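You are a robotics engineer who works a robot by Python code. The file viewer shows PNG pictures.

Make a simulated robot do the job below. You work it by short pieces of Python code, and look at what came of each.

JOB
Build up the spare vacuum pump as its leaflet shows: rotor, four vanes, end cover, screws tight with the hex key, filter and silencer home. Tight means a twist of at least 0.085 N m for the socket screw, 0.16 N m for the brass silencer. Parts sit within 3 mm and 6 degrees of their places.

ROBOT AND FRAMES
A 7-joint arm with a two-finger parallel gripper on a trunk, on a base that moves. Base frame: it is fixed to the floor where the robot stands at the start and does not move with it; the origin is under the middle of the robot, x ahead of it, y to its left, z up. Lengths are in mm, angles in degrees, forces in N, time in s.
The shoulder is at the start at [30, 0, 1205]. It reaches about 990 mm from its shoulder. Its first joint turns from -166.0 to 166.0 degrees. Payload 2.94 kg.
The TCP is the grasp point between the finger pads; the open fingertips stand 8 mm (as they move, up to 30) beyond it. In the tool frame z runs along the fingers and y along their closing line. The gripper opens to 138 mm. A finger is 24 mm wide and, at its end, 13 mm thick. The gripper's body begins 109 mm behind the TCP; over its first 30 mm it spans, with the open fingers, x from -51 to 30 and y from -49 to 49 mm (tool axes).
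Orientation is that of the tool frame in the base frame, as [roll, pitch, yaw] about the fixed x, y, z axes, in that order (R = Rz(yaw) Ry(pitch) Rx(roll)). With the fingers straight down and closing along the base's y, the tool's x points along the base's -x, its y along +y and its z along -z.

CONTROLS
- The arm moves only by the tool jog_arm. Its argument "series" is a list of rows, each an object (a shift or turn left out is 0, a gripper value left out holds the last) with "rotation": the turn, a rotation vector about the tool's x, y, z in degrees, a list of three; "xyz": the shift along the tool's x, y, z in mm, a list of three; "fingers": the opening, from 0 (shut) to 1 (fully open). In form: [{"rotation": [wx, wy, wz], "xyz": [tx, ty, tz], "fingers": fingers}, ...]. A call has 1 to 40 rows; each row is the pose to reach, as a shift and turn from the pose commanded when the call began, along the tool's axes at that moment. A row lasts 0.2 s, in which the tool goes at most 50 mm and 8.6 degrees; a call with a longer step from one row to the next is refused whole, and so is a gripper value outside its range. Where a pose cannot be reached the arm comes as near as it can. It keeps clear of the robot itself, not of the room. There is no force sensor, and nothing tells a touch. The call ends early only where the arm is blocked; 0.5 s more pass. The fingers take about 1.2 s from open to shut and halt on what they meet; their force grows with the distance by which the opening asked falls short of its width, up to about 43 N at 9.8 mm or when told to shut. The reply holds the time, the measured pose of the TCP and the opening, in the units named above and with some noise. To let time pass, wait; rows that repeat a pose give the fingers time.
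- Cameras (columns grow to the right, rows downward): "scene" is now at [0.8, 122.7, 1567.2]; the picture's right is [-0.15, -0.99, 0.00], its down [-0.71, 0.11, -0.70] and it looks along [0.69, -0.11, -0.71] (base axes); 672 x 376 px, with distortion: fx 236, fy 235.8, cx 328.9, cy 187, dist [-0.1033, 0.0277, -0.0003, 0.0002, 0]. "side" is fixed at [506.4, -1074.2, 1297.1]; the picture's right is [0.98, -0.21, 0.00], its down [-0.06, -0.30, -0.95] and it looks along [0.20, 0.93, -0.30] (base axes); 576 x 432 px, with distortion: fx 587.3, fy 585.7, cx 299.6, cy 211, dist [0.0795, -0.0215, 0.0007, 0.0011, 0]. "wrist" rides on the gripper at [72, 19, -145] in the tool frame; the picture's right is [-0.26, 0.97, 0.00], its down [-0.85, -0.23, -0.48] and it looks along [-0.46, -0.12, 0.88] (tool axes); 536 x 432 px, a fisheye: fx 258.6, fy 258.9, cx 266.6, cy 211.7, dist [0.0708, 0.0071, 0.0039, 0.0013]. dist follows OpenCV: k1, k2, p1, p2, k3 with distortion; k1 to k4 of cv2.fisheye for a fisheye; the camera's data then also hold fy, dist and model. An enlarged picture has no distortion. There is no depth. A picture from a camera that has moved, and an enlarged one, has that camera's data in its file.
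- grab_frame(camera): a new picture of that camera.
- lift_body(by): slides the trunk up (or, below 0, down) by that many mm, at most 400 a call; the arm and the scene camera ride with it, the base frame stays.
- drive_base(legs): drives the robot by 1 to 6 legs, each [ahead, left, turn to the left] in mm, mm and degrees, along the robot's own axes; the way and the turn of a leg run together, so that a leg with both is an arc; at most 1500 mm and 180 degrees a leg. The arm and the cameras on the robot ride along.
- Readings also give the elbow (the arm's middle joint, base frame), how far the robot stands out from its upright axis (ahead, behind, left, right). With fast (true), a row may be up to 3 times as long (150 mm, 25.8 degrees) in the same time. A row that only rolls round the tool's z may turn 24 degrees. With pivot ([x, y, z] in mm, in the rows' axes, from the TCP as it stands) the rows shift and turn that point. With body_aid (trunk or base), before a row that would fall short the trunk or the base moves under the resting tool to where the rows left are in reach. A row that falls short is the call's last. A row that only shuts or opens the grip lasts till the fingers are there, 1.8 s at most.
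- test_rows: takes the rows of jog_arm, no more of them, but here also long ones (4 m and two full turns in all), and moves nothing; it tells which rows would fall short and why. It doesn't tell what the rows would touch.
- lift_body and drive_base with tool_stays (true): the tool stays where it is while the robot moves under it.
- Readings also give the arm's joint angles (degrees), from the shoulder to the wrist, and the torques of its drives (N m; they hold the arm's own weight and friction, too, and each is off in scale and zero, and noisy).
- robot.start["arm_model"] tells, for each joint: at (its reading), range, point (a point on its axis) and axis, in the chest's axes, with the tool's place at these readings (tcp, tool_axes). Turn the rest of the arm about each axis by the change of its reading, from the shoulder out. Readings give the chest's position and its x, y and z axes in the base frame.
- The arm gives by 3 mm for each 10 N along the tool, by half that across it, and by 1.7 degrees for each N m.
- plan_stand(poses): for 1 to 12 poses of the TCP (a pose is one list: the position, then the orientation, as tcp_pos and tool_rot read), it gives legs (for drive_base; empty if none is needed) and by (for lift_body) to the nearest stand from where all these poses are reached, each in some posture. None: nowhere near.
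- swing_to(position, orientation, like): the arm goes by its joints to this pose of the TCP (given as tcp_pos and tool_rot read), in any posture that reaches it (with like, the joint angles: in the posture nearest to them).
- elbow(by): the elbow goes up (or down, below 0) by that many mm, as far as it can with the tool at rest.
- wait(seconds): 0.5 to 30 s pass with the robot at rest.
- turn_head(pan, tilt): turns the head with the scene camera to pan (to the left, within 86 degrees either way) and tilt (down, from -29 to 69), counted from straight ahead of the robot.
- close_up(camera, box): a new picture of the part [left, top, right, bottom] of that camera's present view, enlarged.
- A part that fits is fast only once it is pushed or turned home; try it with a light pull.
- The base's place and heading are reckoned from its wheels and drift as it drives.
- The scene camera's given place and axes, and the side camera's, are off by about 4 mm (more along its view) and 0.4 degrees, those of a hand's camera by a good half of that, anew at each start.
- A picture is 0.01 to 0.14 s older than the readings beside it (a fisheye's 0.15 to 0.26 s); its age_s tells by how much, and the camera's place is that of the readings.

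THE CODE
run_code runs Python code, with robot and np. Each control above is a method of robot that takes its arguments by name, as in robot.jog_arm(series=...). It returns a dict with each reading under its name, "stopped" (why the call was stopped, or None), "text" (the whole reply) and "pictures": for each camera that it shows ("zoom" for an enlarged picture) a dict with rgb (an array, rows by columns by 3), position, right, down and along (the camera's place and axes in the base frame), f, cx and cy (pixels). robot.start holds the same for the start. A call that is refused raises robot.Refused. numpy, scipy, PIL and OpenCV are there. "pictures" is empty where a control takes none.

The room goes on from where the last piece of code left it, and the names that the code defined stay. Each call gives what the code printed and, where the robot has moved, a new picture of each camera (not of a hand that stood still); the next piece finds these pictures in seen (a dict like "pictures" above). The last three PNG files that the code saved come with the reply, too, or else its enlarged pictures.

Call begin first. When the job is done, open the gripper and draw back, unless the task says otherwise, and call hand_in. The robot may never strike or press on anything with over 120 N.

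Request:
begin()

```text
The code runs in /workdir/runs/start0.
time_s: 0.0
tcp_pos: [406.5, 147.6, 1189.8]
tool_rot: [180.0, 0.0, -179.9]
grip_width: 138.1
joint angles: [8.6, 6.0, 32.2, 106.5, -3.4, 68.4, 24.7]
joint torques: [-0.08, -13.25, 0.05, -11.35, 0.04, 0.12, -0.13]
elbow: [96.2, 6.6, 1560.5]
trunk travel left (down, up): [-425.0, 29.0]
robot x, y, heading: [3.2, 0.1, -0.1]
stands out: [458.0, 283.0, 283.0, 283.0]
chest position: [0.0, -0.6, 1204.3]
chest axes: [[1.0, 0.0, 0.0], [0.0, 1.0, 0.0], [0.0, 0.0, 1.0]]
head pan, tilt: [-8.7, 45.5]
at 0 s; pictures: scene, wrist, side
```

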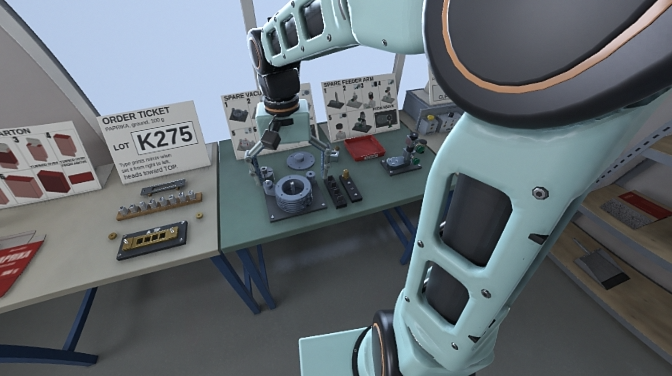

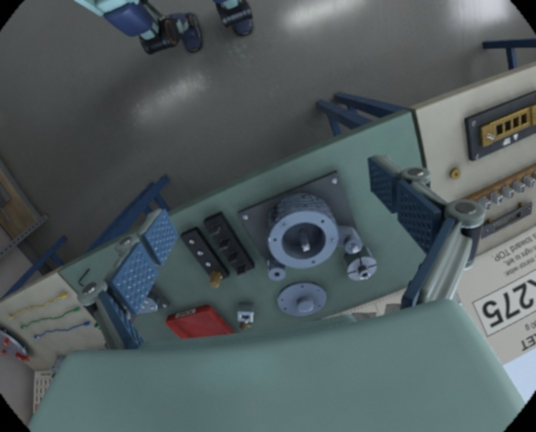

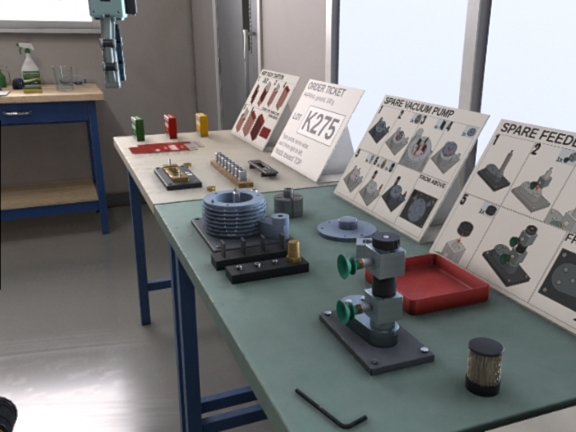

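```python
print(robot.start.keys())
print(robot.start['arm_model'])
print(robot.start['text'])
r=robot.close_up(camera='side',box=[330,85,490,245])
print(r.keys(), r['text'], {k:(v if k!='rgb' else v.shape) for k,v in r['pictures']['zoom'].items()})
r=robot.close_up(camera='side',box=[180,170,340,290])
r=robot.close_up(camera='scene',box=[250,140,380,230])
```

```text
dict_keys(['stopped', 'text', 'time_s', 'tcp_pos', 'tool_rot', 'grip_width', 'joint angles', 'joint torques', 'elbow', 'trunk travel left (down, up)', 'robot x, y, heading', 'stands out', 'chest position', 'chest axes', 'head pan, tilt', 'pictures', 'arm_model'])
{'at': [8.64, 6.02, 32.17, 106.48, -3.45, 68.45, 24.65], 'range': [[-164.0, 164.0], [-84.0, 118.0], [-147.0, 147.0], [2.0, 147.0], [-164.0, 164.0], [-115.0, 115.0], [-172.0, 172.0]], 'point': [[30.0, 0.0, -140.0], [30.0, 0.0, 0.0], [41.2, -1.7, 107.4], [98.5, 8.0, 355.0], [205.5, 54.8, 345.6], [406.6, 147.2, 258.2], [406.7, 147.2, 188.2]], 'axis': [[0.0, 0.0, -1.0], [0.1501, 0.9887, 0.0], [0.1037, -0.0157, 0.9945], [-0.3964, 0.9164, 0.0558], [0.8453, 0.3881, -0.3673], [-0.4173, 0.9088, -0.0001], [0.0001, -0.0001, -1.0]], 'slides': [False, False, False, False, False, False, False], 'tcp': [406.7, 147.2, -13.8], 'tool_axes': [[-1.0, -0.0002, -0.0001], [-0.0002, 1.0, -0.0001], [0.0001, -0.0001, -1.0]]}
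time_s: 0.0
tcp_pos: [406.5, 147.6, 1189.8]
tool_rot: [180.0, 0.0, -179.9]
grip_width: 138.1
joint angles: [8.6, 6.0, 32.2, 106.5, -3.4, 68.4, 24.7]
joint torques: [-0.08, -13.25, 0.05, -11.35, 0.04, 0.12, -0.13]
elbow: [96.2, 6.6, 1560.5]
trunk travel left (down, up): [-425.0, 29.0]
robot x, y, heading: [3.2, 0.1, -0.1]
stands out: [458.0, 283.0, 283.0, 283.0]
chest position: [0.0, -0.6, 1204.3]
chest axes: [[1.0, 0.0, 0.0], [0.0, 1.0, 0.0], [0.0, 0.0, 1.0]]
head pan, tilt: [-8.7, 45.5]
dict_keys(['stopped', 'text', '2.72 times; it has an f, cx and cy of its own', 'pictures']) 2.72 times; it has an f, cx and cy of its own {'position': array([  506.4, -1074.2,  1297.1]), 'right': array([ 0.9776, -0.2107,  0.    ]), 'down': array([-0.0637, -0.2958, -0.9531]), 'along': array([ 0.2008,  0.9317, -0.3026]), 'f': 1597.1, 'cx': -9.7, 'cy': 342.4, 'age_s': 0.066, 'rgb': (435, 576, 3)}
at 0 s; pictures: 002_zoom.png, 003_zoom.png, 004_zoom.png
```

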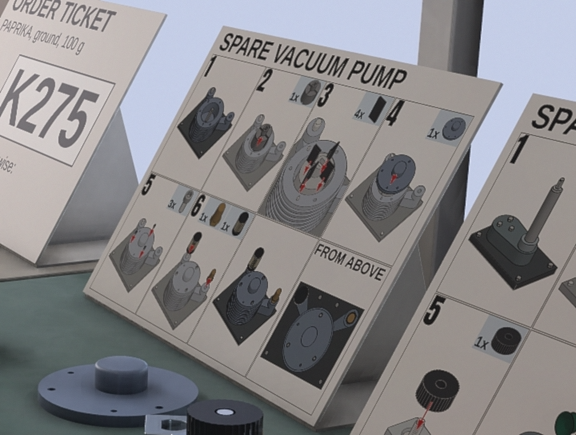

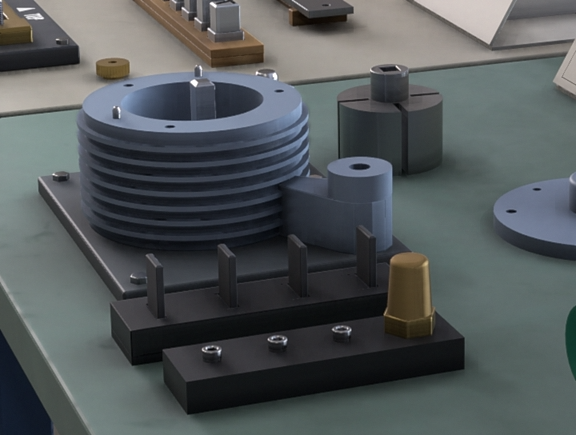

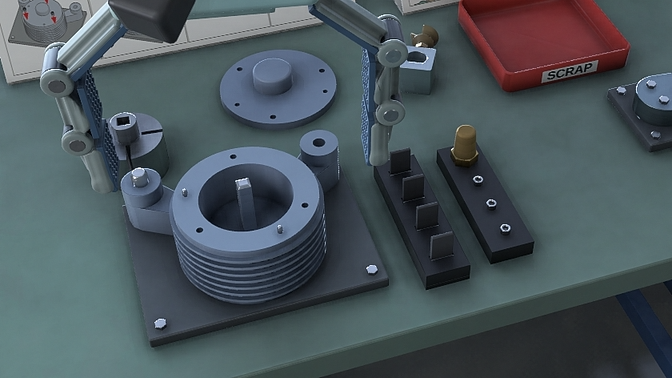

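```python
r=robot.close_up(camera='side',box=[365,98,445,158])
r=robot.close_up(camera='side',box=[405,105,485,165])
r=robot.close_up(camera='side',box=[335,145,445,225])
```

```text
at 0 s; pictures: 005_zoom.png, 006_zoom.png, 007_zoom.png
```

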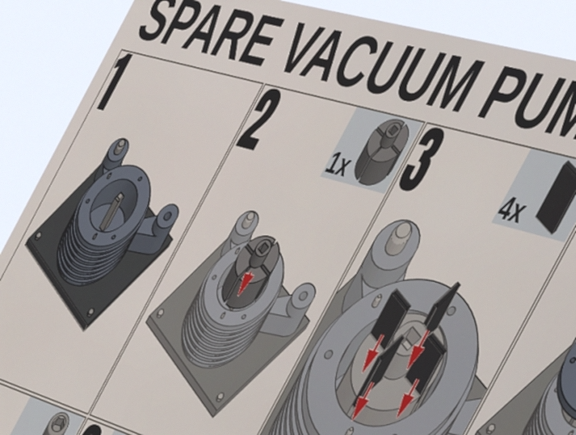

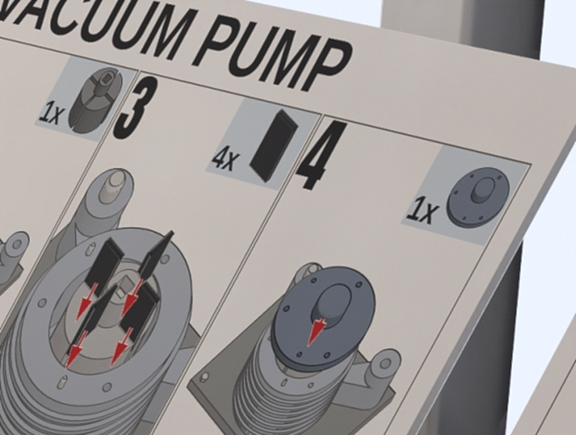

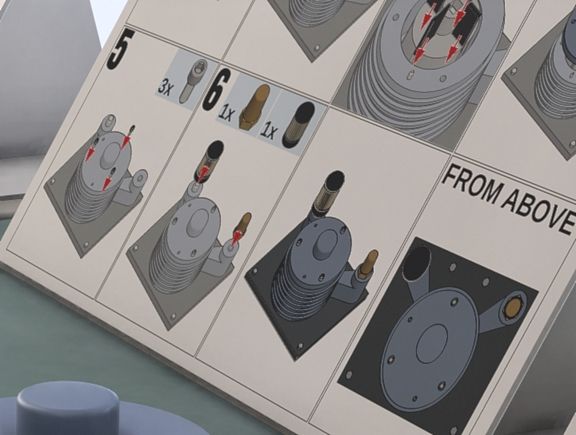

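```python
import cv2, time
from PIL import Image, ImageDraw
from scipy.spatial.transform import Rotation as Rot
from scipy.optimize import least_squares
np.set_printoptions(precision=2,suppress=True,linewidth=150)
for k,p in robot.start['pictures'].items():
    print(k,{a:b for a,b in p.items() if a!='rgb'})
z1=robot.close_up(camera='side',box=[270,310,520,432])['pictures']['zoom']
z2=robot.close_up(camera='side',box=[436,325,532,397])['pictures']['zoom']
z3=robot.close_up(camera='wrist',box=[160,160,400,350])['pictures']['zoom']
print({a:b for a,b in z3.items() if a!='rgb'})
```

```text
scene {'position': array([   0.8,  122.7, 1567.2]), 'right': array([-0.15, -0.99,  0.  ]), 'down': array([-0.71,  0.11, -0.7 ]), 'along': array([ 0.69, -0.11, -0.71]), 'f': 236.0, 'cx': 328.9, 'cy': 187.0, 'fy': 235.8, 'dist': array([-0.1 ,  0.03, -0.  ,  0.  ,  0.  ]), 'model': 'radial', 'age_s': 0.041}
wrist {'position': array([ 336.2,  165.6, 1337.1]), 'right': array([ 0.26,  0.97, -0.  ]), 'down': array([ 0.85, -0.23,  0.48]), 'along': array([ 0.46, -0.12, -0.88]), 'f': 258.6, 'cx': 266.6, 'cy': 211.7, 'fy': 258.9, 'dist': array([0.07, 0.01, 0.  , 0.  ]), 'model': 'fisheye', 'age_s': 0.161}
side {'position': array([  506.4, -1074.2,  1297.1]), 'right': array([ 0.98, -0.21,  0.  ]), 'down': array([-0.06, -0.3 , -0.95]), 'along': array([ 0.2 ,  0.93, -0.3 ]), 'f': 587.3, 'cx': 299.6, 'cy': 211.0, 'fy': 585.7, 'dist': array([ 0.08, -0.02,  0.  ,  0.  ,  0.  ]), 'model': 'radial', 'age_s': 0.066}
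{'position': array([ 336.2,  165.6, 1337.1]), 'right': array([ 0.26,  0.97, -0.  ]), 'down': array([ 0.85, -0.23,  0.48]), 'along': array([ 0.46, -0.12, -0.88]), 'f': 500.3, 'cx': 233.9, 'cy': 165.8, 'age_s': 0.161}
at 0 s; pictures: 008_zoom.png, 009_zoom.png, 010_zoom.png
```

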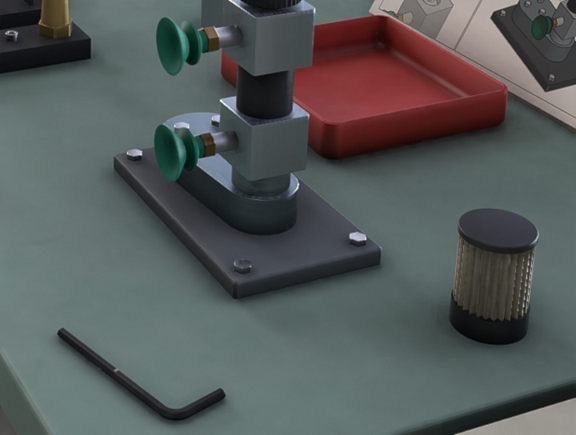

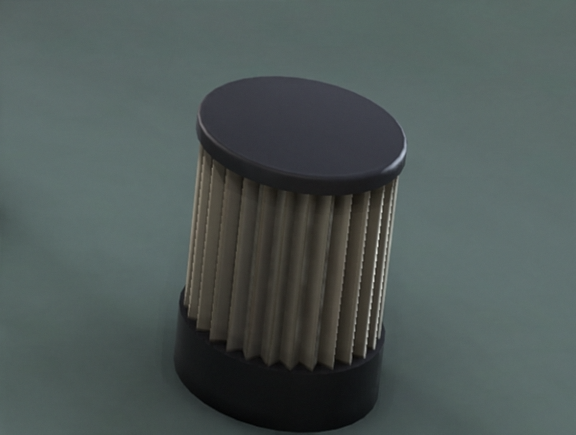

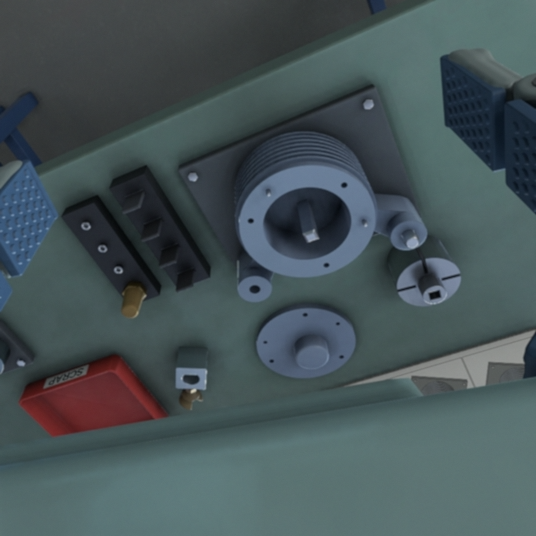

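```python
import os
print(os.listdir('.'))
im=Image.open('004_zoom.png'); print(im.info)
def ray(p,u,v):
    x=(u-p['cx'])/p['f']; y=(v-p['cy'])/p.get('fy',p['f'])
    if p.get('model')=='fisheye':
        td=np.hypot(x,y); k=p['dist']; t=td
        for _ in range(20):
            t=td/(1+k[0]*t**2+k[1]*t**4+k[2]*t**6+k[3]*t**8)
        s=np.sin(t)/td if td>1e-9 else 1
        d=np.array([x*s,y*s,np.cos(t)])
    elif p.get('model')=='radial':
        K=np.array([[p['f'],0,p['cx']],[0,p['fy'],p['cy']],[0,0,1.]])
        q=cv2.undistortPoints(np.array([[[u,v]]],float),K,np.array(p['dist'],float))[0,0]
        d=np.array([q[0],q[1],1.])
    else: d=np.array([x,y,1.])
    w=d[0]*np.array(p['right'])+d[1]*np.array(p['down'])+d[2]*np.array(p['along'])
    return np.array(p['position'],float),w/np.linalg.norm(w)
def proj(p,X):
    X=np.atleast_2d(np.array(X,float))-np.array(p['position'])
    c=np.stack([X@np.array(p['right']),X@np.array(p['down']),X@np.array(p['along'])],1)
    if p.get('model')=='fisheye':
        r=np.hypot(c[:,0],c[:,1]); t=np.arctan2(r,c[:,2]); k=p['dist']
        td=t*(1+k[0]*t**2+k[1]*t**4+k[2]*t**6+k[3]*t**8)
        x=c[:,0]/r*td; y=c[:,1]/r*td
    else:
        x=c[:,0]/c[:,2]; y=c[:,1]/c[:,2]
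        if p.get('model')=='radial':
            k=p['dist']; r2=x*x+y*y; s=1+k[0]*r2+k[1]*r2**2+k[4]*r2**3
            x,y=x*s+2*k[2]*x*y+k[3]*(r2+2*x*x), y*s+k[2]*(r2+2*y*y)+2*k[3]*x*y
    return np.stack([p['cx']+p['f']*x,p['cy']+p.get('fy',p['f'])*y],1)
def tri(*obs):
    A=np.zeros((3,3));b=np.zeros(3);R=[]
    for p,u,v in obs:
        o,d=ray(p,u,v);M=np.eye(3)-np.outer(d,d);A+=M;b+=M@o;R.append((o,M))
    X=np.linalg.solve(A,b)
    return X,np.array([np.linalg.norm(M@(X-o)) for o,M in R])
def onz(p,u,v,z):
    o,d=ray(p,u,v); return o+d*(z-o[2])/d[2]
def zoom(cam,box):
    return robot.close_up(camera=cam,box=[float(b) for b in box])['pictures']['zoom']
zs=zoom('side',[180,170,340,290]); zc=zoom('scene',[250,140,380,230]); zw=z3
print('shaft',tri((zs,202,84),(zc,243,183),(zw,311,235)))
print('outlet',tri((zs,359,166),(zc,318,142),(zw,255,289)))
print('rotor top',tri((zs,390,68),(zc,123,121),(zw,435,295)))
print('screw near',tri((zs,211,350),(zc,505,227),(zw,86,226)))
print('screw far',tri((zs,342,330),(zc,478,179),(zw,119,270)))
print('silencer top',tri((zs,409,257),(zc,466,128),(zw,130,312)))
print('plate bolt',tri((zs,61,175),(zc,160,323),(zw,369,104)))
print('plate bolt2',tri((zs,137,277),(zc,372,269),(zw,192,177)))
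```

```text
['now.json', '.link', '.new', '.mark', '.shown', 'printed.txt', 'pics']
Traceback (most recent call last):
  File "code4", line 4, in <module>
    im=Image.open('004_zoom.png'); print(im.info)
FileNotFoundError: [Errno 2] No such file or directory: '004_zoom.png'
at 0 s; pictures: none, as the robot has not moved
```

```python
def ray(p,u,v):
    x=(u-p['cx'])/p['f']; y=(v-p['cy'])/p.get('fy',p['f'])
    if p.get('model')=='fisheye':
        td=np.hypot(x,y); k=p['dist']; t=td
        for _ in range(20):
            t=td/(1+k[0]*t**2+k[1]*t**4+k[2]*t**6+k[3]*t**8)
        s=np.sin(t)/td if td>1e-9 else 1
        d=np.array([x*s,y*s,np.cos(t)])
    elif p.get('model')=='radial':
        K=np.array([[p['f'],0,p['cx']],[0,p['fy'],p['cy']],[0,0,1.]])
        q=cv2.undistortPoints(np.array([[[u,v]]],float),K,np.array(p['dist'],float))[0,0]
        d=np.array([q[0],q[1],1.])
    else: d=np.array([x,y,1.])
    w=d[0]*np.array(p['right'])+d[1]*np.array(p['down'])+d[2]*np.array(p['along'])
    return np.array(p['position'],float),w/np.linalg.norm(w)
def proj(p,X):
    X=np.atleast_2d(np.array(X,float))-np.array(p['position'])
    c=np.stack([X@np.array(p['right']),X@np.array(p['down']),X@np.array(p['along'])],1)
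    if p.get('model')=='fisheye':
        r=np.hypot(c[:,0],c[:,1]); t=np.arctan2(r,c[:,2]); k=p['dist']
        td=t*(1+k[0]*t**2+k[1]*t**4+k[2]*t**6+k[3]*t**8)
        x=c[:,0]/r*td; y=c[:,1]/r*td
    else:
        x=c[:,0]/c[:,2]; y=c[:,1]/c[:,2]
        if p.get('model')=='radial':
            k=p['dist']; r2=x*x+y*y; s=1+k[0]*r2+k[1]*r2**2+k[4]*r2**3
            x,y=x*s+2*k[2]*x*y+k[3]*(r2+2*x*x), y*s+k[2]*(r2+2*y*y)+2*k[3]*x*y
    return np.stack([p['cx']+p['f']*x,p['cy']+p.get('fy',p['f'])*y],1)
def tri(*obs):
    A=np.zeros((3,3));b=np.zeros(3);R=[]
    for p,u,v in obs:
        o,d=ray(p,u,v);M=np.eye(3)-np.outer(d,d);A+=M;b+=M@o;R.append((o,M))
    X=np.linalg.solve(A,b)
    return X,np.array([np.linalg.norm(M@(X-o)) for o,M in R])
def onz(p,u,v,z):
    o,d=ray(p,u,v); return o+d*(z-o[2])/d[2]
def zoom(cam,box):
    return robot.close_up(camera=cam,box=[float(b) for b in box])['pictures']['zoom']
zs=zoom('side',[180,170,340,290]); zc=zoom('scene',[250,140,380,230]); zw=z3
print('shaft',tri((zs,202,84),(zc,243,183),(zw,311,235)))
print('outlet',tri((zs,359,166),(zc,318,142),(zw,255,289)))
print('rotor top',tri((zs,390,68),(zc,123,121),(zw,435,295)))
print('screw near',tri((zs,211,350),(zc,505,227),(zw,86,226)))
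print('screw far',tri((zs,342,330),(zc,478,179),(zw,119,270)))
print('silencer top',tri((zs,409,257),(zc,466,128),(zw,130,312)))
print('plate bolt',tri((zs,61,175),(zc,160,323),(zw,369,104)))
print('plate bolt2',tri((zs,137,277),(zc,372,269),(zw,192,177)))
```

```text
shaft (array([633.09, 162.61, 948.49]), array([2.69, 4.6 , 2.01]))
outlet (array([715.63,  88.6 , 914.07]), array([2.48, 4.64, 2.35]))
rotor top (array([771.85, 279.84, 918.55]), array([2.38, 4.26, 2.07]))
screw near (array([608.93, -78.88, 876.96]), array([2.96, 4.65, 1.88]))
screw far (array([678.07, -66.83, 876.61]), array([2.49, 4.19, 1.83]))
silencer top (array([714.98, -60.15, 911.85]), array([2.59, 5.42, 2.91]))
plate bolt (array([549.38, 248.28, 868.76]), array([3.22, 4.33, 1.21]))
plate bolt2 (array([582.65,  53.23, 869.31]), array([3.61, 4.6 , 1.45]))
at 0 s; pictures: 011_zoom.png, 012_zoom.png
```

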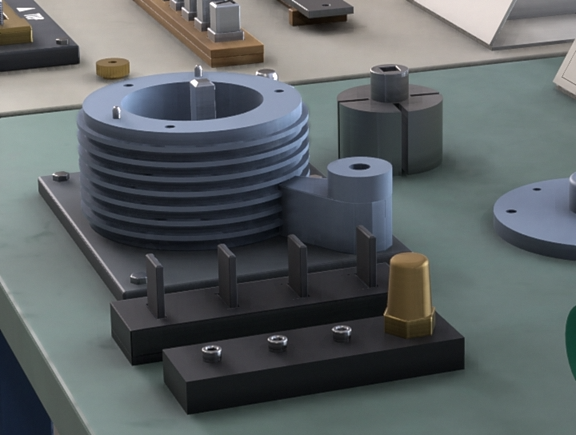

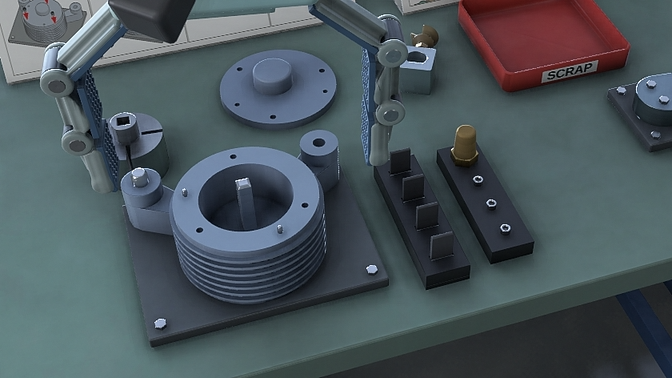

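```python
sc=robot.start['pictures']['scene']; sd=robot.start['pictures']['side']; wr=robot.start['pictures']['wrist']
print('edge',onz(sc,221,249,850),onz(sc,420,195,850),onz(sc,0,318,850))
print('edge side',onz(sd,155,204,850),onz(sd,283,428,850))
print('filter base',onz(z1,489,322,850),'key',onz(z1,61,332,852),onz(z1,172,416,852),onz(z1,222,395,852))
print('key wrist',onz(wr,88,268,852),onz(wr,80,284,852))
P=[]
for i in range(6):
    r=robot.wait(seconds=0.5); P.append(r['tcp_pos']+r['tool_rot'] if isinstance(r['tcp_pos'],list) else list(r['tcp_pos'])+list(r['tool_rot']))
    print(r['tcp_pos'],r['tool_rot'],r['grip_width'],r['joint angles'],r['joint torques'],r['robot x, y, heading'],r['chest position'])
print(r['text'])
```

```text
edge [455.31 431.5  850.  ] [ 593.13 -352.83  850.  ] [ 312.35 1041.77  850.  ]
edge side [447.75 440.99 850.  ] [ 609.27 -505.45  850.  ]
filter base [ 874.7  -478.16  850.  ] key [ 638.73 -439.92  852.  ] [ 678.38 -521.01  852.  ] [ 707.99 -510.51  852.  ]
key wrist [ 632.46 -445.18  852.  ] [ 683.38 -525.08  852.  ]
[406.5, 147.6, 1189.9] [180.0, 0.0, -179.9] 138.1 [8.6, 6.0, 32.2, 106.5, -3.5, 68.4, 24.6] [0.04, -13.11, 0.07, -11.17, 0.08, 0.13, -0.13] [3.2, 0.1, -0.1] [0.0, -0.6, 1204.3]
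[406.5, 147.6, 1189.8] [180.0, 0.0, -179.9] 138.1 [8.6, 6.0, 32.2, 106.5, -3.4, 68.4, 24.7] [0.04, -13.1, -0.03, -11.21, 0.03, 0.09, -0.14] [3.2, 0.1, -0.1] [0.0, -0.6, 1204.3]
[406.5, 147.6, 1189.8] [180.0, 0.0, -179.9] 138.1 [8.6, 6.0, 32.2, 106.5, -3.5, 68.4, 24.7] [-0.03, -13.38, 0.05, -11.28, 0.01, 0.07, -0.14] [3.2, 0.1, -0.1] [0.0, -0.6, 1204.3]
[406.5, 147.6, 1189.8] [180.0, 0.0, -179.9] 138.1 [8.6, 6.0, 32.2, 106.5, -3.5, 68.4, 24.7] [-0.08, -13.26, -0.09, -11.31, 0.03, 0.1, -0.12] [3.2, 0.1, -0.1] [0.0, -0.6, 1204.3]
[406.5, 147.6, 1189.8] [180.0, 0.0, -179.9] 138.1 [8.6, 6.0, 32.2, 106.5, -3.4, 68.4, 24.6] [-0.09, -13.06, 0.08, -11.3, 0.06, 0.1, -0.13] [3.2, 0.1, -0.1] [0.0, -0.6, 1204.3]
[406.5, 147.6, 1189.8] [180.0, 0.0, -179.9] 138.1 [8.6, 6.0, 32.2, 106.5, -3.5, 68.4, 24.7] [-0.12, -13.21, 0.02, -11.35, 0.05, 0.09, -0.14] [3.2, 0.1, -0.1] [0.0, -0.6, 1204.3]
time_s: 3.1
tcp_pos: [406.5, 147.6, 1189.8]
tool_rot: [180.0, 0.0, -179.9]
grip_width: 138.1
joint angles: [8.6, 6.0, 32.2, 106.5, -3.5, 68.4, 24.7]
joint torques: [-0.12, -13.21, 0.02, -11.35, 0.05, 0.09, -0.14]
elbow: [99.2, 9.3, 1560.9]
trunk travel left (down, up): [-425.0, 29.0]
robot x, y, heading: [3.2, 0.1, -0.1]
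stands out: [458.0, 283.0, 283.0, 283.0]
chest position: [0.0, -0.6, 1204.3]
chest axes: [[1.0, 0.0, 0.0], [0.0, 1.0, 0.0], [0.0, 0.0, 1.0]]
head pan, tilt: [-8.7, 45.5]
at 3 s; pictures: scene, wrist, side
```

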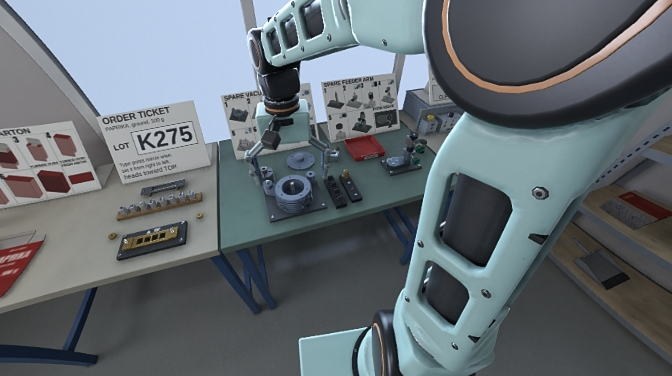

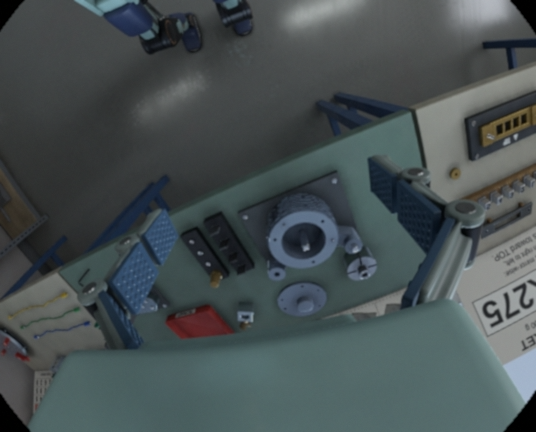

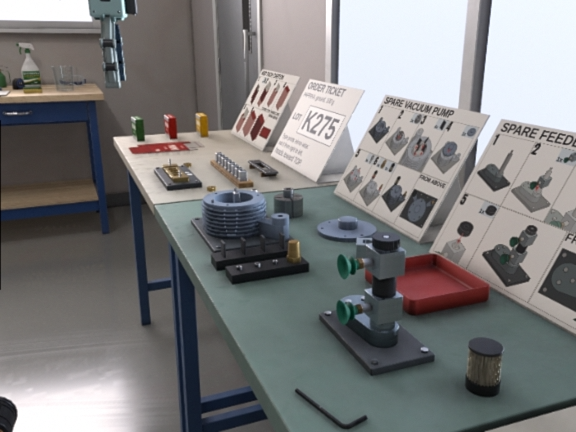

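```python
r=robot.drive_base(legs=[[0,0,10],[170,-70,0]])
print(r['text'])
class S: pass
def RR(rpy): return Rot.from_euler('xyz',rpy,degrees=True).as_matrix()
def rpy(R): return Rot.from_matrix(R).as_euler('xyz',degrees=True)
def Rz(a): return Rot.from_euler('z',a,degrees=True).as_matrix()
def Rv(v): return Rot.from_rotvec(np.radians(v)).as_matrix()
def rv(R): return np.degrees(Rot.from_matrix(R).as_rotvec())
def down(yaw): # yaw 0: camera on the robot's side (tool x = -base x)
    return Rz(yaw)@np.diag([-1.,1,-1])
def upd(r):
    S.r=r; S.p=np.array(r['tcp_pos'],float); S.R=RR(r['tool_rot']); S.g=r['grip_width']; S.q=np.array(r['joint angles']); S.tq=np.array(r['joint torques'])
    return r
def sync(): S.cp=S.p.copy(); S.cR=S.R.copy()
upd(r); sync()
def st():
    print('p',S.p,'tilt/yaw',rv(S.R@down(0).T),'g',S.g,'q',S.q,'| p-cmd',S.p-S.cp,'rot-cmd',rv(S.R@S.cR.T),'stopped',S.r['stopped'])
st()
```

```text
time_s: 5.5
tcp_pos: [556.4, 176.6, 1191.0]
tool_rot: [-180.0, -0.1, -170.1]
grip_width: 138.1
joint angles: [8.6, 6.0, 32.2, 106.5, -3.5, 68.4, 24.7]
joint torques: [-0.09, -12.91, 0.04, -11.44, 0.02, 0.15, -0.14]
elbow: [275.4, -14.3, 1557.6]
trunk travel left (down, up): [-425.0, 29.0]
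robot x, y, heading: [179.2, -36.3, 9.9]
stands out: [458.0, 283.0, 283.0, 283.0]
chest position: [181.2, -38.4, 1205.7]
chest axes: [[0.9851, 0.1718, -0.0003], [-0.1718, 0.9851, 0.0001], [0.0004, 0.0, 1.0]]
head pan, tilt: [-8.7, 45.5]
p [ 556.4  176.6 1191. ] tilt/yaw [-0.01  0.1   9.9 ] g 138.1 q [  8.6   6.   32.2 106.5  -3.5  68.4  24.7] | p-cmd [0. 0. 0.] rot-cmd [0. 0. 0.] stopped None
at 6 s; pictures: scene, wrist, side
```

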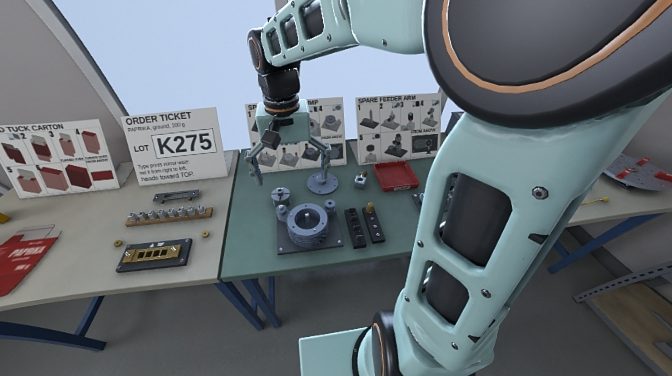

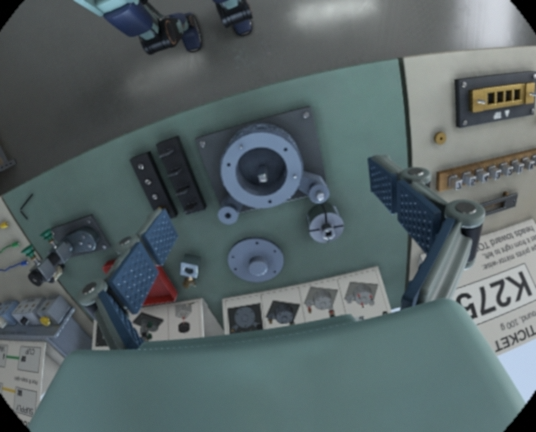

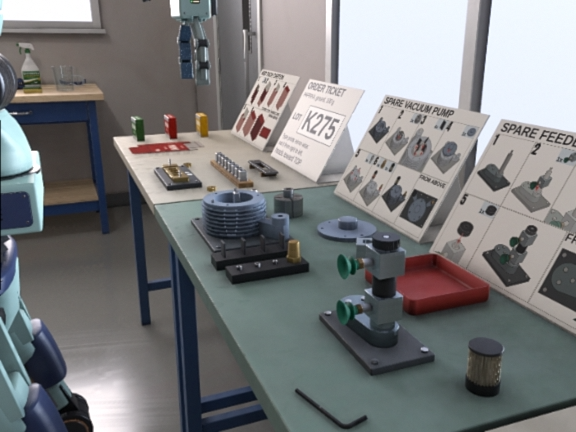

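```python
def rows_for(way,fingers=None):
    rows=[]
    for p,R in way:
        d={'xyz':[float(x) for x in S.cR.T@(p-S.cp)],'rotation':[float(x) for x in rv(S.cR.T@R)]}
        if fingers is not None: d['fingers']=float(fingers)
        rows.append(d)
    return rows
def path(p0,R0,p1,R1,v=25,w=6):
    dv=rv(R0.T@R1); n=max(1,int(np.ceil(max(np.linalg.norm(p1-p0)/v,np.linalg.norm(dv)/w))))
    return [(p0+(p1-p0)*(i/n),R0@Rv(dv*(i/n))) for i in range(1,n+1)]
def run(way,fingers=None,**kw):
    while way:
        chunk=[]
        for p,R in way[:40]:
            if np.linalg.norm(rv(S.cR.T@R))>170: break
            chunk.append((p,R))
        way=way[len(chunk):]
        r=upd(robot.jog_arm(series=rows_for(chunk,fingers),**kw))
        if r['stopped']:
            print('STOPPED:',r['stopped']); sync(); return False
        S.cp,S.cR=chunk[-1][0].copy(),chunk[-1][1].copy()
    return True
def cmove(p=None,R=None,v=25,w=6,fingers=None,**kw):   # to a commanded pose
    p=S.cp if p is None else np.array(p,float); R=S.cR if R is None else R
    return run(path(S.cp,S.cR,p,R,v,w),fingers,**kw)
def fine(p,R,n=3,tol=0.15,tolr=0.1):  # null the measured error (free air only)
    p=np.array(p,float)
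    for i in range(n):
        e=p-S.p; er=rv(R@S.R.T)
        if np.linalg.norm(e)<tol and np.linalg.norm(er)<tolr: break
        if np.linalg.norm(e)>6: print('big error',e); return False
        cmove(S.cp+e,Rv(er)@S.cR)
    return True
def go(p,R=None,v=25,w=6,fingers=None,f=True):
    R=S.cR if R is None else R
    ok=cmove(p,R,v,w,fingers)
    if ok and f: fine(p,R)
    return ok
def grip(mm,n=1):
    r=upd(robot.jog_arm(series=[{'fingers':float(np.clip(mm/138.,0,1))}]*n)); return S.g
def wait(t=0.5): return upd(robot.wait(seconds=t))
def frame(cam='wrist'): return robot.grab_frame(camera=cam)['pictures'][cam]
def test(p,R):
    r=robot.test_rows(series=rows_for([(np.array(p,float),R)])); print(r['text'])
z=zoom('scene',[245,125,350,175])
z=zoom('wrist',[215,260,395,340])
z=zoom('wrist',[185,105,345,245])
```

```text
at 6 s; pictures: 022_zoom.png, 023_zoom.png, 024_zoom.png
```

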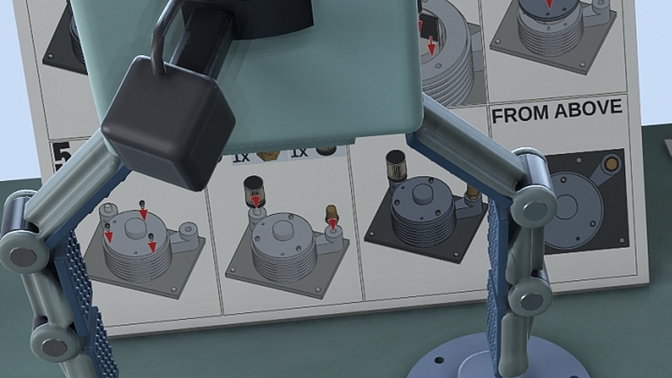

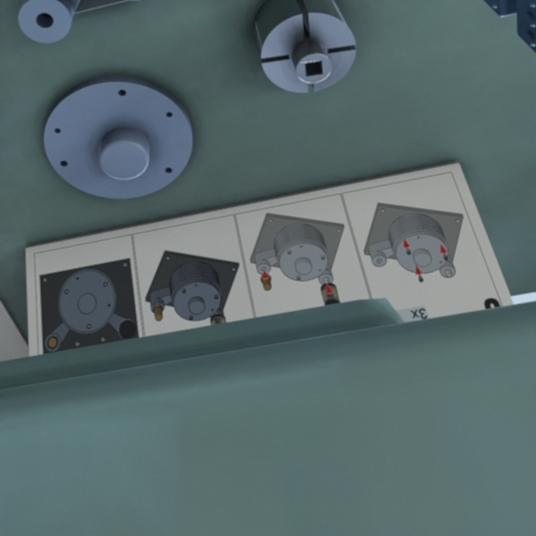

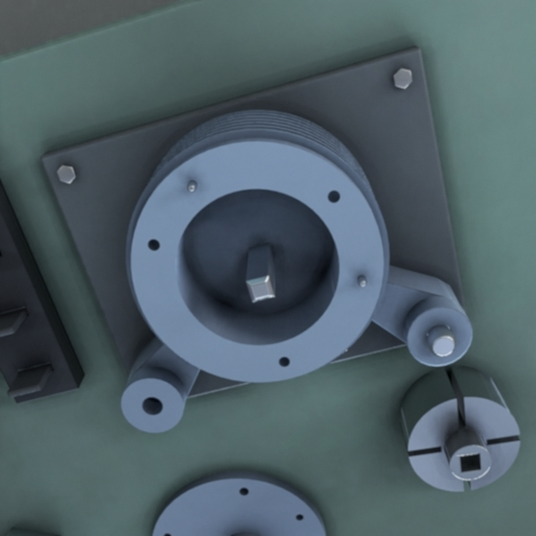

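```python
go([636,163,1030],down(10)); st()
wait(0.5)
f0=frame()
print(S.R.T@(f0['position']-S.p), S.R.T@f0['right'],S.R.T@f0['along'])
def zoomat(X,half=45,cam='wrist',f=None):
    f=f or frame(cam)
    u,v=proj(f,X)[0]; H,W=f['rgb'].shape[:2]
    hw=half; hh=half if cam=='wrist' else half*H/W
    u=np.clip(u,hw,W-hw); v=np.clip(v,hh,H-hh)
    return zoom(cam,[u-hw,v-hh,u+hw,v+hh])
z=zoomat([636,163,940],100,f=f0)
print({a:b for a,b in z.items() if a!='rgb'})
```

```text
p [ 635.4  164.7 1030.5] tilt/yaw [ 0.   0.  10.5] g 138.1 q [  5.3  27.7  25.5 107.  -15.5  48.7  27.4] | p-cmd [1.5 0.5 0.4] rot-cmd [-0.06 -0.21  0.3 ] stopped None
[  71.92   17.76 -145.87] [-0.26  0.97 -0.  ] [-0.46 -0.12  0.88]
{'position': array([ 561.2,  168.1, 1176.1]), 'right': array([0.08, 1.  , 0.  ]), 'down': array([ 0.88, -0.07,  0.48]), 'along': array([ 0.48, -0.04, -0.88]), 'f': 605.4, 'cx': 264.5, 'cy': 405.1, 'age_s': 0.167}
at 10 s; pictures: scene, wrist, side, 031_zoom.png
```

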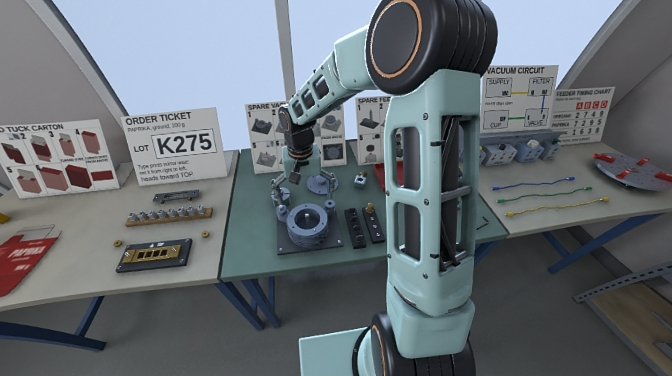

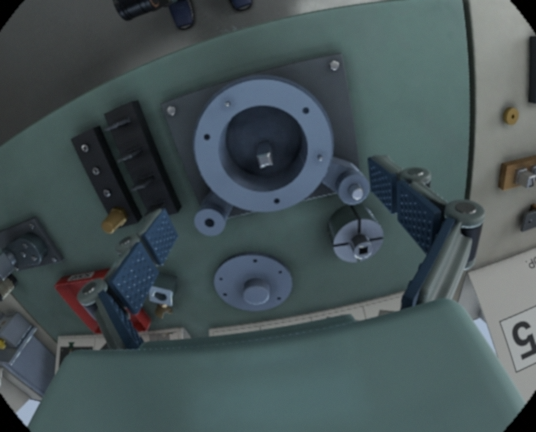

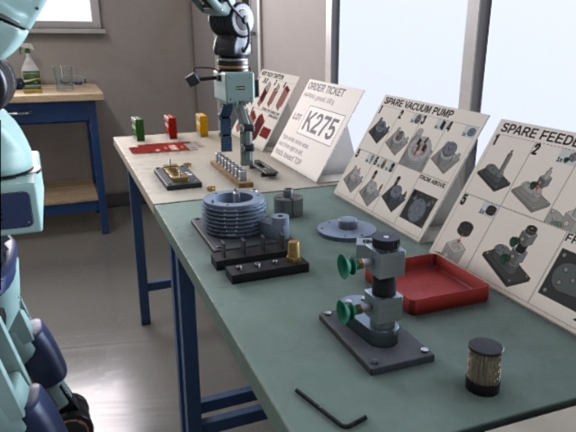

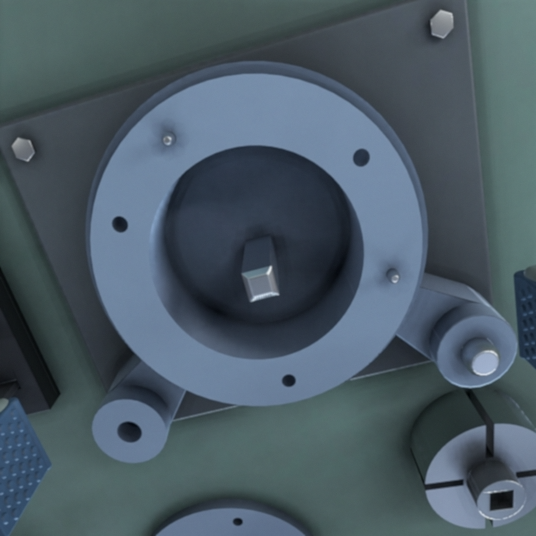

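```python
def camrel():
    f=frame(); print('   cam in tool',S.R.T@(f['position']-S.p), np.round(S.R.T@f['right'],4).tolist(),np.round(S.R.T@f['along'],4).tolist())
for i in range(3):
    wait(0.5); st(); camrel()
for d in [[0,-1,0],[0,-1,0],[0,-1,0],[0,1,0],[0,1,0],[0,1,0],[1,0,0],[1,0,0],[-1,0,0],[-1,0,0],[0,0,1],[0,0,1],[0,0,-1],[0,0,-1]]:
    cmove(S.cp+np.array(d)); print(d,end=' '); st()
print(S.r['text'])
```

```text
p [ 635.1  163.6 1031.1] tilt/yaw [-0.01  0.1  10.5 ] g 138.1 q [  5.4  27.7  25.5 107.  -15.5  48.7  27.3] | p-cmd [ 1.2 -0.6  1. ] rot-cmd [-0.08 -0.12  0.3 ] stopped None
   cam in tool [  72.74   19.33 -144.97] [-0.2642, 0.9645, -0.0004] [-0.4605, -0.1258, 0.8788]
p [ 635.1  163.6 1031.1] tilt/yaw [-0.01  0.1  10.5 ] g 138.1 q [  5.4  27.7  25.5 107.  -15.5  48.7  27.3] | p-cmd [ 1.2 -0.6  1. ] rot-cmd [-0.08 -0.12  0.3 ] stopped None
   cam in tool [  72.76   19.24 -144.97] [-0.2642, 0.9645, -0.0005] [-0.4604, -0.1257, 0.8788]
p [ 635.1  163.6 1031.1] tilt/yaw [-0.01  0.1  10.5 ] g 138.1 q [  5.4  27.7  25.5 107.  -15.5  48.7  27.3] | p-cmd [ 1.2 -0.6  1. ] rot-cmd [-0.08 -0.12  0.3 ] stopped None
   cam in tool [  72.76   19.24 -144.97] [-0.2642, 0.9645, -0.0005] [-0.4605, -0.1257, 0.8788]
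[0, -1, 0] p [ 634.6  162.9 1030.7] tilt/yaw [-0.01  0.1  10.5 ] g 138.1 q [  5.5  27.7  25.5 107.1 -15.5  48.6  27.2] | p-cmd [ 0.7 -0.3  0.6] rot-cmd [-0.08 -0.12  0.3 ] stopped None
[0, -1, 0] p [ 633.8  161.5 1030.8] tilt/yaw [-0.01  0.1  10.6 ] g 138.1 q [  5.6  27.6  25.5 107.2 -15.4  48.6  27.1] | p-cmd [-0.1 -0.7  0.7] rot-cmd [-0.08 -0.12  0.4 ] stopped None
[0, -1, 0] p [ 633.8  161.5 1030.8] tilt/yaw [-0.01  0.1  10.5 ] g 138.1 q [  5.6  27.6  25.5 107.2 -15.4  48.6  27.1] | p-cmd [-0.1  0.3  0.7] rot-cmd [-0.08 -0.12  0.3 ] stopped None
[0, 1, 0] p [ 633.8  161.5 1030.9] tilt/yaw [-0.01  0.1  10.5 ] g 138.1 q [  5.6  27.6  25.5 107.2 -15.4  48.6  27.1] | p-cmd [-0.1 -0.7  0.8] rot-cmd [-0.08 -0.12  0.3 ] stopped None
[0, 1, 0] p [ 634.2  163.4 1030.9] tilt/yaw [-0.01  0.1  10.5 ] g 138.1 q [  5.4  27.7  25.5 107.  -15.5  48.7  27.3] | p-cmd [0.3 0.2 0.8] rot-cmd [-0.08 -0.12  0.3 ] stopped None
[0, 1, 0] p [ 635.5  164.6 1031.7] tilt/yaw [-0.01  0.1  10.5 ] g 138.1 q [  5.3  27.7  25.5 106.9 -15.5  48.7  27.4] | p-cmd [1.6 0.4 1.6] rot-cmd [-0.08 -0.12  0.3 ] stopped None
[1, 0, 0] p [ 636.6  164.8 1030.1] tilt/yaw [-0.01  0.1  10.5 ] g 138.1 q [  5.3  27.9  25.4 106.6 -15.5  48.9  27.3] | p-cmd [1.7 0.6 0. ] rot-cmd [-0.08 -0.12  0.3 ] stopped None
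[1, 0, 0] p [ 636.6  164.8 1030. ] tilt/yaw [-0.01  0.1  10.5 ] g 138.1 q [  5.3  27.9  25.4 106.6 -15.5  48.9  27.3] | p-cmd [ 0.7  0.6 -0.1] rot-cmd [-0.08 -0.12  0.3 ] stopped None
[-1, 0, 0] p [ 634.9  165.8 1031. ] tilt/yaw [-0.01  0.1  10.5 ] g 138.1 q [  5.2  27.8  25.4 106.8 -15.5  48.7  27.4] | p-cmd [0.  1.6 0.9] rot-cmd [-0.08 -0.12  0.3 ] stopped None
[-1, 0, 0] p [ 635.   165.8 1031.1] tilt/yaw [-0.01  0.1  10.5 ] g 138.1 q [  5.2  27.8  25.4 106.8 -15.5  48.7  27.4] | p-cmd [1.1 1.6 1. ] rot-cmd [-0.08 -0.12  0.3 ] stopped None
[0, 0, 1] p [ 635.1  166.  1033.1] tilt/yaw [-0.01  0.1  10.5 ] g 138.1 q [  5.3  27.7  25.5 106.8 -15.4  48.9  27.3] | p-cmd [1.2 1.8 2. ] rot-cmd [-0.08 -0.12  0.3 ] stopped None
[0, 0, 1] p [ 633.7  163.5 1032.4] tilt/yaw [-0.01  0.1  10.5 ] g 138.1 q [  5.4  27.5  25.5 107.  -15.3  48.9  27.2] | p-cmd [-0.2 -0.7  0.3] rot-cmd [-0.08 -0.12  0.3 ] stopped None
[0, 0, -1] p [ 634.8  163.2 1032. ] tilt/yaw [-0.01  0.1  10.5 ] g 138.1 q [  5.3  27.6  25.5 107.1 -15.4  48.7  27.3] | p-cmd [ 0.9 -1.   0.9] rot-cmd [-0.08 -0.12  0.3 ] stopped None
[0, 0, -1] p [ 635.9  165.  1029.4] tilt/yaw [-0.01  0.1  10.6 ] g 138.1 q [  5.1  27.8  25.4 106.8 -15.5  48.7  27.4] | p-cmd [ 2.   0.8 -0.7] rot-cmd [-0.08 -0.12  0.4 ] stopped None
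time_s: 17.6
tcp_pos: [635.9, 165.0, 1029.4]
tool_rot: [180.0, -0.1, -169.4]
grip_width: 138.1
joint angles: [5.1, 27.8, 25.4, 106.8, -15.5, 48.7, 27.4]
joint torques: [0.06, -20.11, 1.43, -9.47, 0.08, 0.05, -0.16]
elbow: [407.2, -3.7, 1507.1]
joints allow a turn about the tool's z of: [210.0, -240.0]
trunk travel left (down, up): [-425.0, 29.0]
robot x, y, heading: [183.5, -38.4, 9.6]
stands out: [534.0, 283.0, 283.0, 283.0]
chest position: [181.7, -38.5, 1205.7]
chest axes: [[0.9851, 0.1718, -0.0002], [-0.1718, 0.9851, 0.0], [0.0002, 0.0, 1.0]]
head pan, tilt: [-8.7, 45.5]
at 18 s; pictures: scene, wrist, side
```

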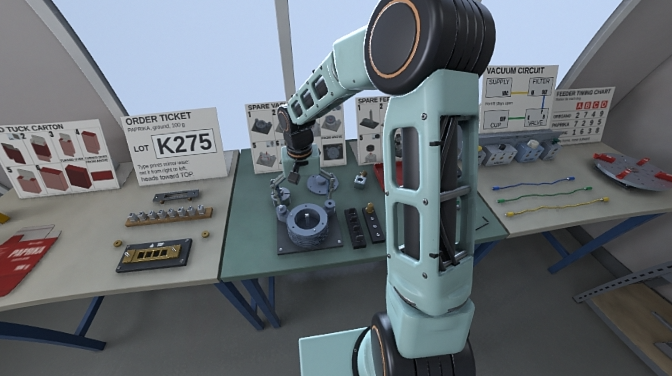

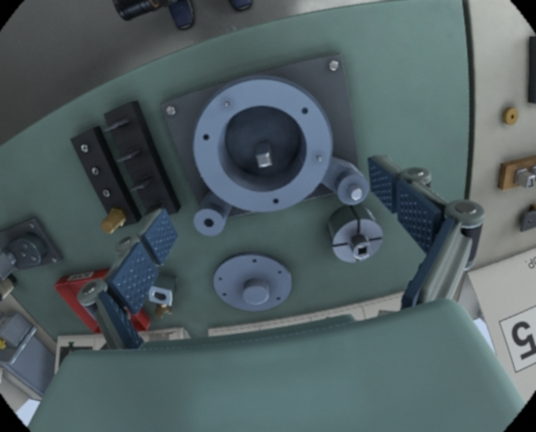

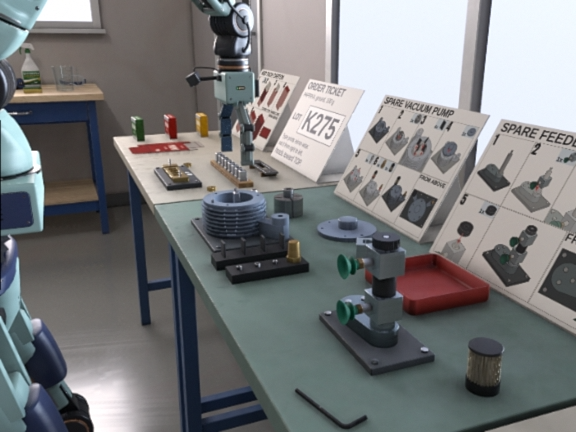

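```python
def blob(p,u,v,r=14):
    g=cv2.cvtColor(p['rgb'],cv2.COLOR_RGB2GRAY).astype(float)
    u0,v0=int(round(u)),int(round(v))
    for it in range(2):
        w=g[max(v0-r,0):v0+r+1,max(u0-r,0):u0+r+1]
        bg=np.median(np.concatenate([w[0],w[-1],w[:,0],w[:,-1]])); lo=np.percentile(w,3)
        m=np.clip(((bg-w)/(bg-lo)-0.2)/0.3,0,1)
        yy,xx=np.mgrid[:w.shape[0],:w.shape[1]]
        u=max(u0-r,0)+(m*xx).sum()/m.sum(); v=max(v0-r,0)+(m*yy).sum()/m.sum()
        u0,v0=int(round(u)),int(round(v))
    return u,v
box=[232,156,322,246]
z=zoom('wrist',box); print({a:b for a,b in z.items() if a!='rgb'})
f=frame(); H0=onz(f,276,201,935); print(H0)
for d in [[0,0,0],[0,-1,0],[0,-1,0],[0,-1,0],[0,1,0],[0,1,0],[0,1,0],[1,0,0],[1,0,0],[-1,0,0],[-1,0,0],[0,.3,0],[0,.3,0],[0,.3,0],[0,-.3,0],[0,-.3,0]]:
    cmove(S.cp+np.array(d)); z=zoom('wrist',box)
    u,v=proj(z,H0)[0]; u,v=blob(z,u,v,35)
    X=onz(z,u,v,935)
    print(d,'p-cmd',S.p-S.cp,'cam-cmd',z['position']-S.cp,'X',X,'Xcmd',X-z['position']+S.cp, np.round(z['along'],4).tolist())
```

```text
{'position': array([ 561.3,  170.3, 1174.3]), 'right': array([ 0.08,  1.  , -0.  ]), 'down': array([ 0.88, -0.07,  0.48]), 'along': array([ 0.47, -0.04, -0.88]), 'f': 1506.9, 'cx': 204.9, 'cy': 332.4, 'age_s': 0.162}
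[678.55 169.67 935.  ]
[0, 0, 0] p-cmd [ 1.8  0.8 -0.7] cam-cmd [-72.8   6.  144.2] X [678.24 169.66 935.  ] Xcmd [751.04 163.66 790.8 ] [0.4741, -0.0414, -0.8795]
[0, -1, 0] p-cmd [ 0.3 -0.9  0.4] cam-cmd [-72.2   5.4 145.1] X [679.63 169.94 935.  ] Xcmd [751.83 164.54 789.9 ] [0.4749, -0.0376, -0.8792]
[0, -1, 0] p-cmd [0.3 0.2 0.4] cam-cmd [-72.2   6.6 145.1] X [679.63 171.39 935.  ] Xcmd [751.83 164.79 789.9 ] [0.475, -0.0378, -0.8792]
[0, -1, 0] p-cmd [0.7 1.2 0.9] cam-cmd [-72.8   6.7 145.9] X [678.86 170.1  935.  ] Xcmd [751.66 163.4  789.1 ] [0.4734, -0.0389, -0.8799]
[0, 1, 0] p-cmd [1.1 1.5 0.9] cam-cmd [-72.5   6.6 146. ] X [679.75 172.15 935.  ] Xcmd [752.25 165.55 789.  ] [0.475, -0.0386, -0.8792]
[0, 1, 0] p-cmd [1.1 0.4 0.8] cam-cmd [-72.5   5.5 145.9] X [679.64 171.03 935.  ] Xcmd [752.14 165.53 789.1 ] [0.4749, -0.0386, -0.8792]
[0, 1, 0] p-cmd [ 0.4  0.1 -0.8] cam-cmd [-73.    6.4 145.3] X [679.33 172.78 935.  ] Xcmd [752.33 166.38 789.7 ] [0.4762, -0.0392, -0.8784]
[1, 0, 0] p-cmd [ 1.2 -0.2  0.5] cam-cmd [-73.    7.1 145.7] X [680.07 172.47 935.  ] Xcmd [753.07 165.37 789.3 ] [0.475, -0.039, -0.8791]
[1, 0, 0] p-cmd [ 0.1 -0.3  0.5] cam-cmd [-74.    7.1 145.7] X [679.   172.48 935.  ] Xcmd [753.   165.38 789.3 ] [0.475, -0.039, -0.8791]
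[-1, 0, 0] p-cmd [ 1.1 -0.3  0.4] cam-cmd [-73.1   7.1 145.7] X [678.97 172.45 935.  ] Xcmd [752.07 165.35 789.3 ] [0.475, -0.039, -0.8791]
[-1, 0, 0] p-cmd [ 0.2 -0.4  1.4] cam-cmd [-73.1   5.2 145.8] X [679.41 170.4  935.  ] Xcmd [752.51 165.2  789.2 ] [0.4757, -0.0399, -0.8788]
[0, 0.3, 0] p-cmd [ 0.5 -0.2  0.5] cam-cmd [-74.1   5.7 145.6] X [678.45 171.8  935.  ] Xcmd [752.55 166.1  789.4 ] [0.4747, -0.0376, -0.8794]
[0, 0.3, 0] p-cmd [ 0.5 -0.5  0.4] cam-cmd [-74.    5.3 145.6] X [678.6  170.66 935.  ] Xcmd [752.6  165.36 789.4 ] [0.4746, -0.0375, -0.8794]
[0, 0.3, 0] p-cmd [ 0.5 -0.9  0.4] cam-cmd [-74.    5.  145.5] X [678.56 170.71 935.  ] Xcmd [752.56 165.71 789.5 ] [0.4746, -0.0375, -0.8795]
[0, -0.3, 0] p-cmd [ 0.5 -0.6  0.4] cam-cmd [-74.    5.3 145.5] X [678.58 170.76 935.  ] Xcmd [752.58 165.46 789.5 ] [0.4746, -0.0375, -0.8795]
[0, -0.3, 0] p-cmd [-0.5 -0.8  0.4] cam-cmd [-72.4   4.3 146.1] X [680.18 168.92 935.  ] Xcmd [752.58 164.62 788.9 ] [0.4737, -0.0396, -0.8798]
at 24 s; pictures: scene, wrist, side, 083_zoom.png, 085_zoom.png, 087_zoom.png
```

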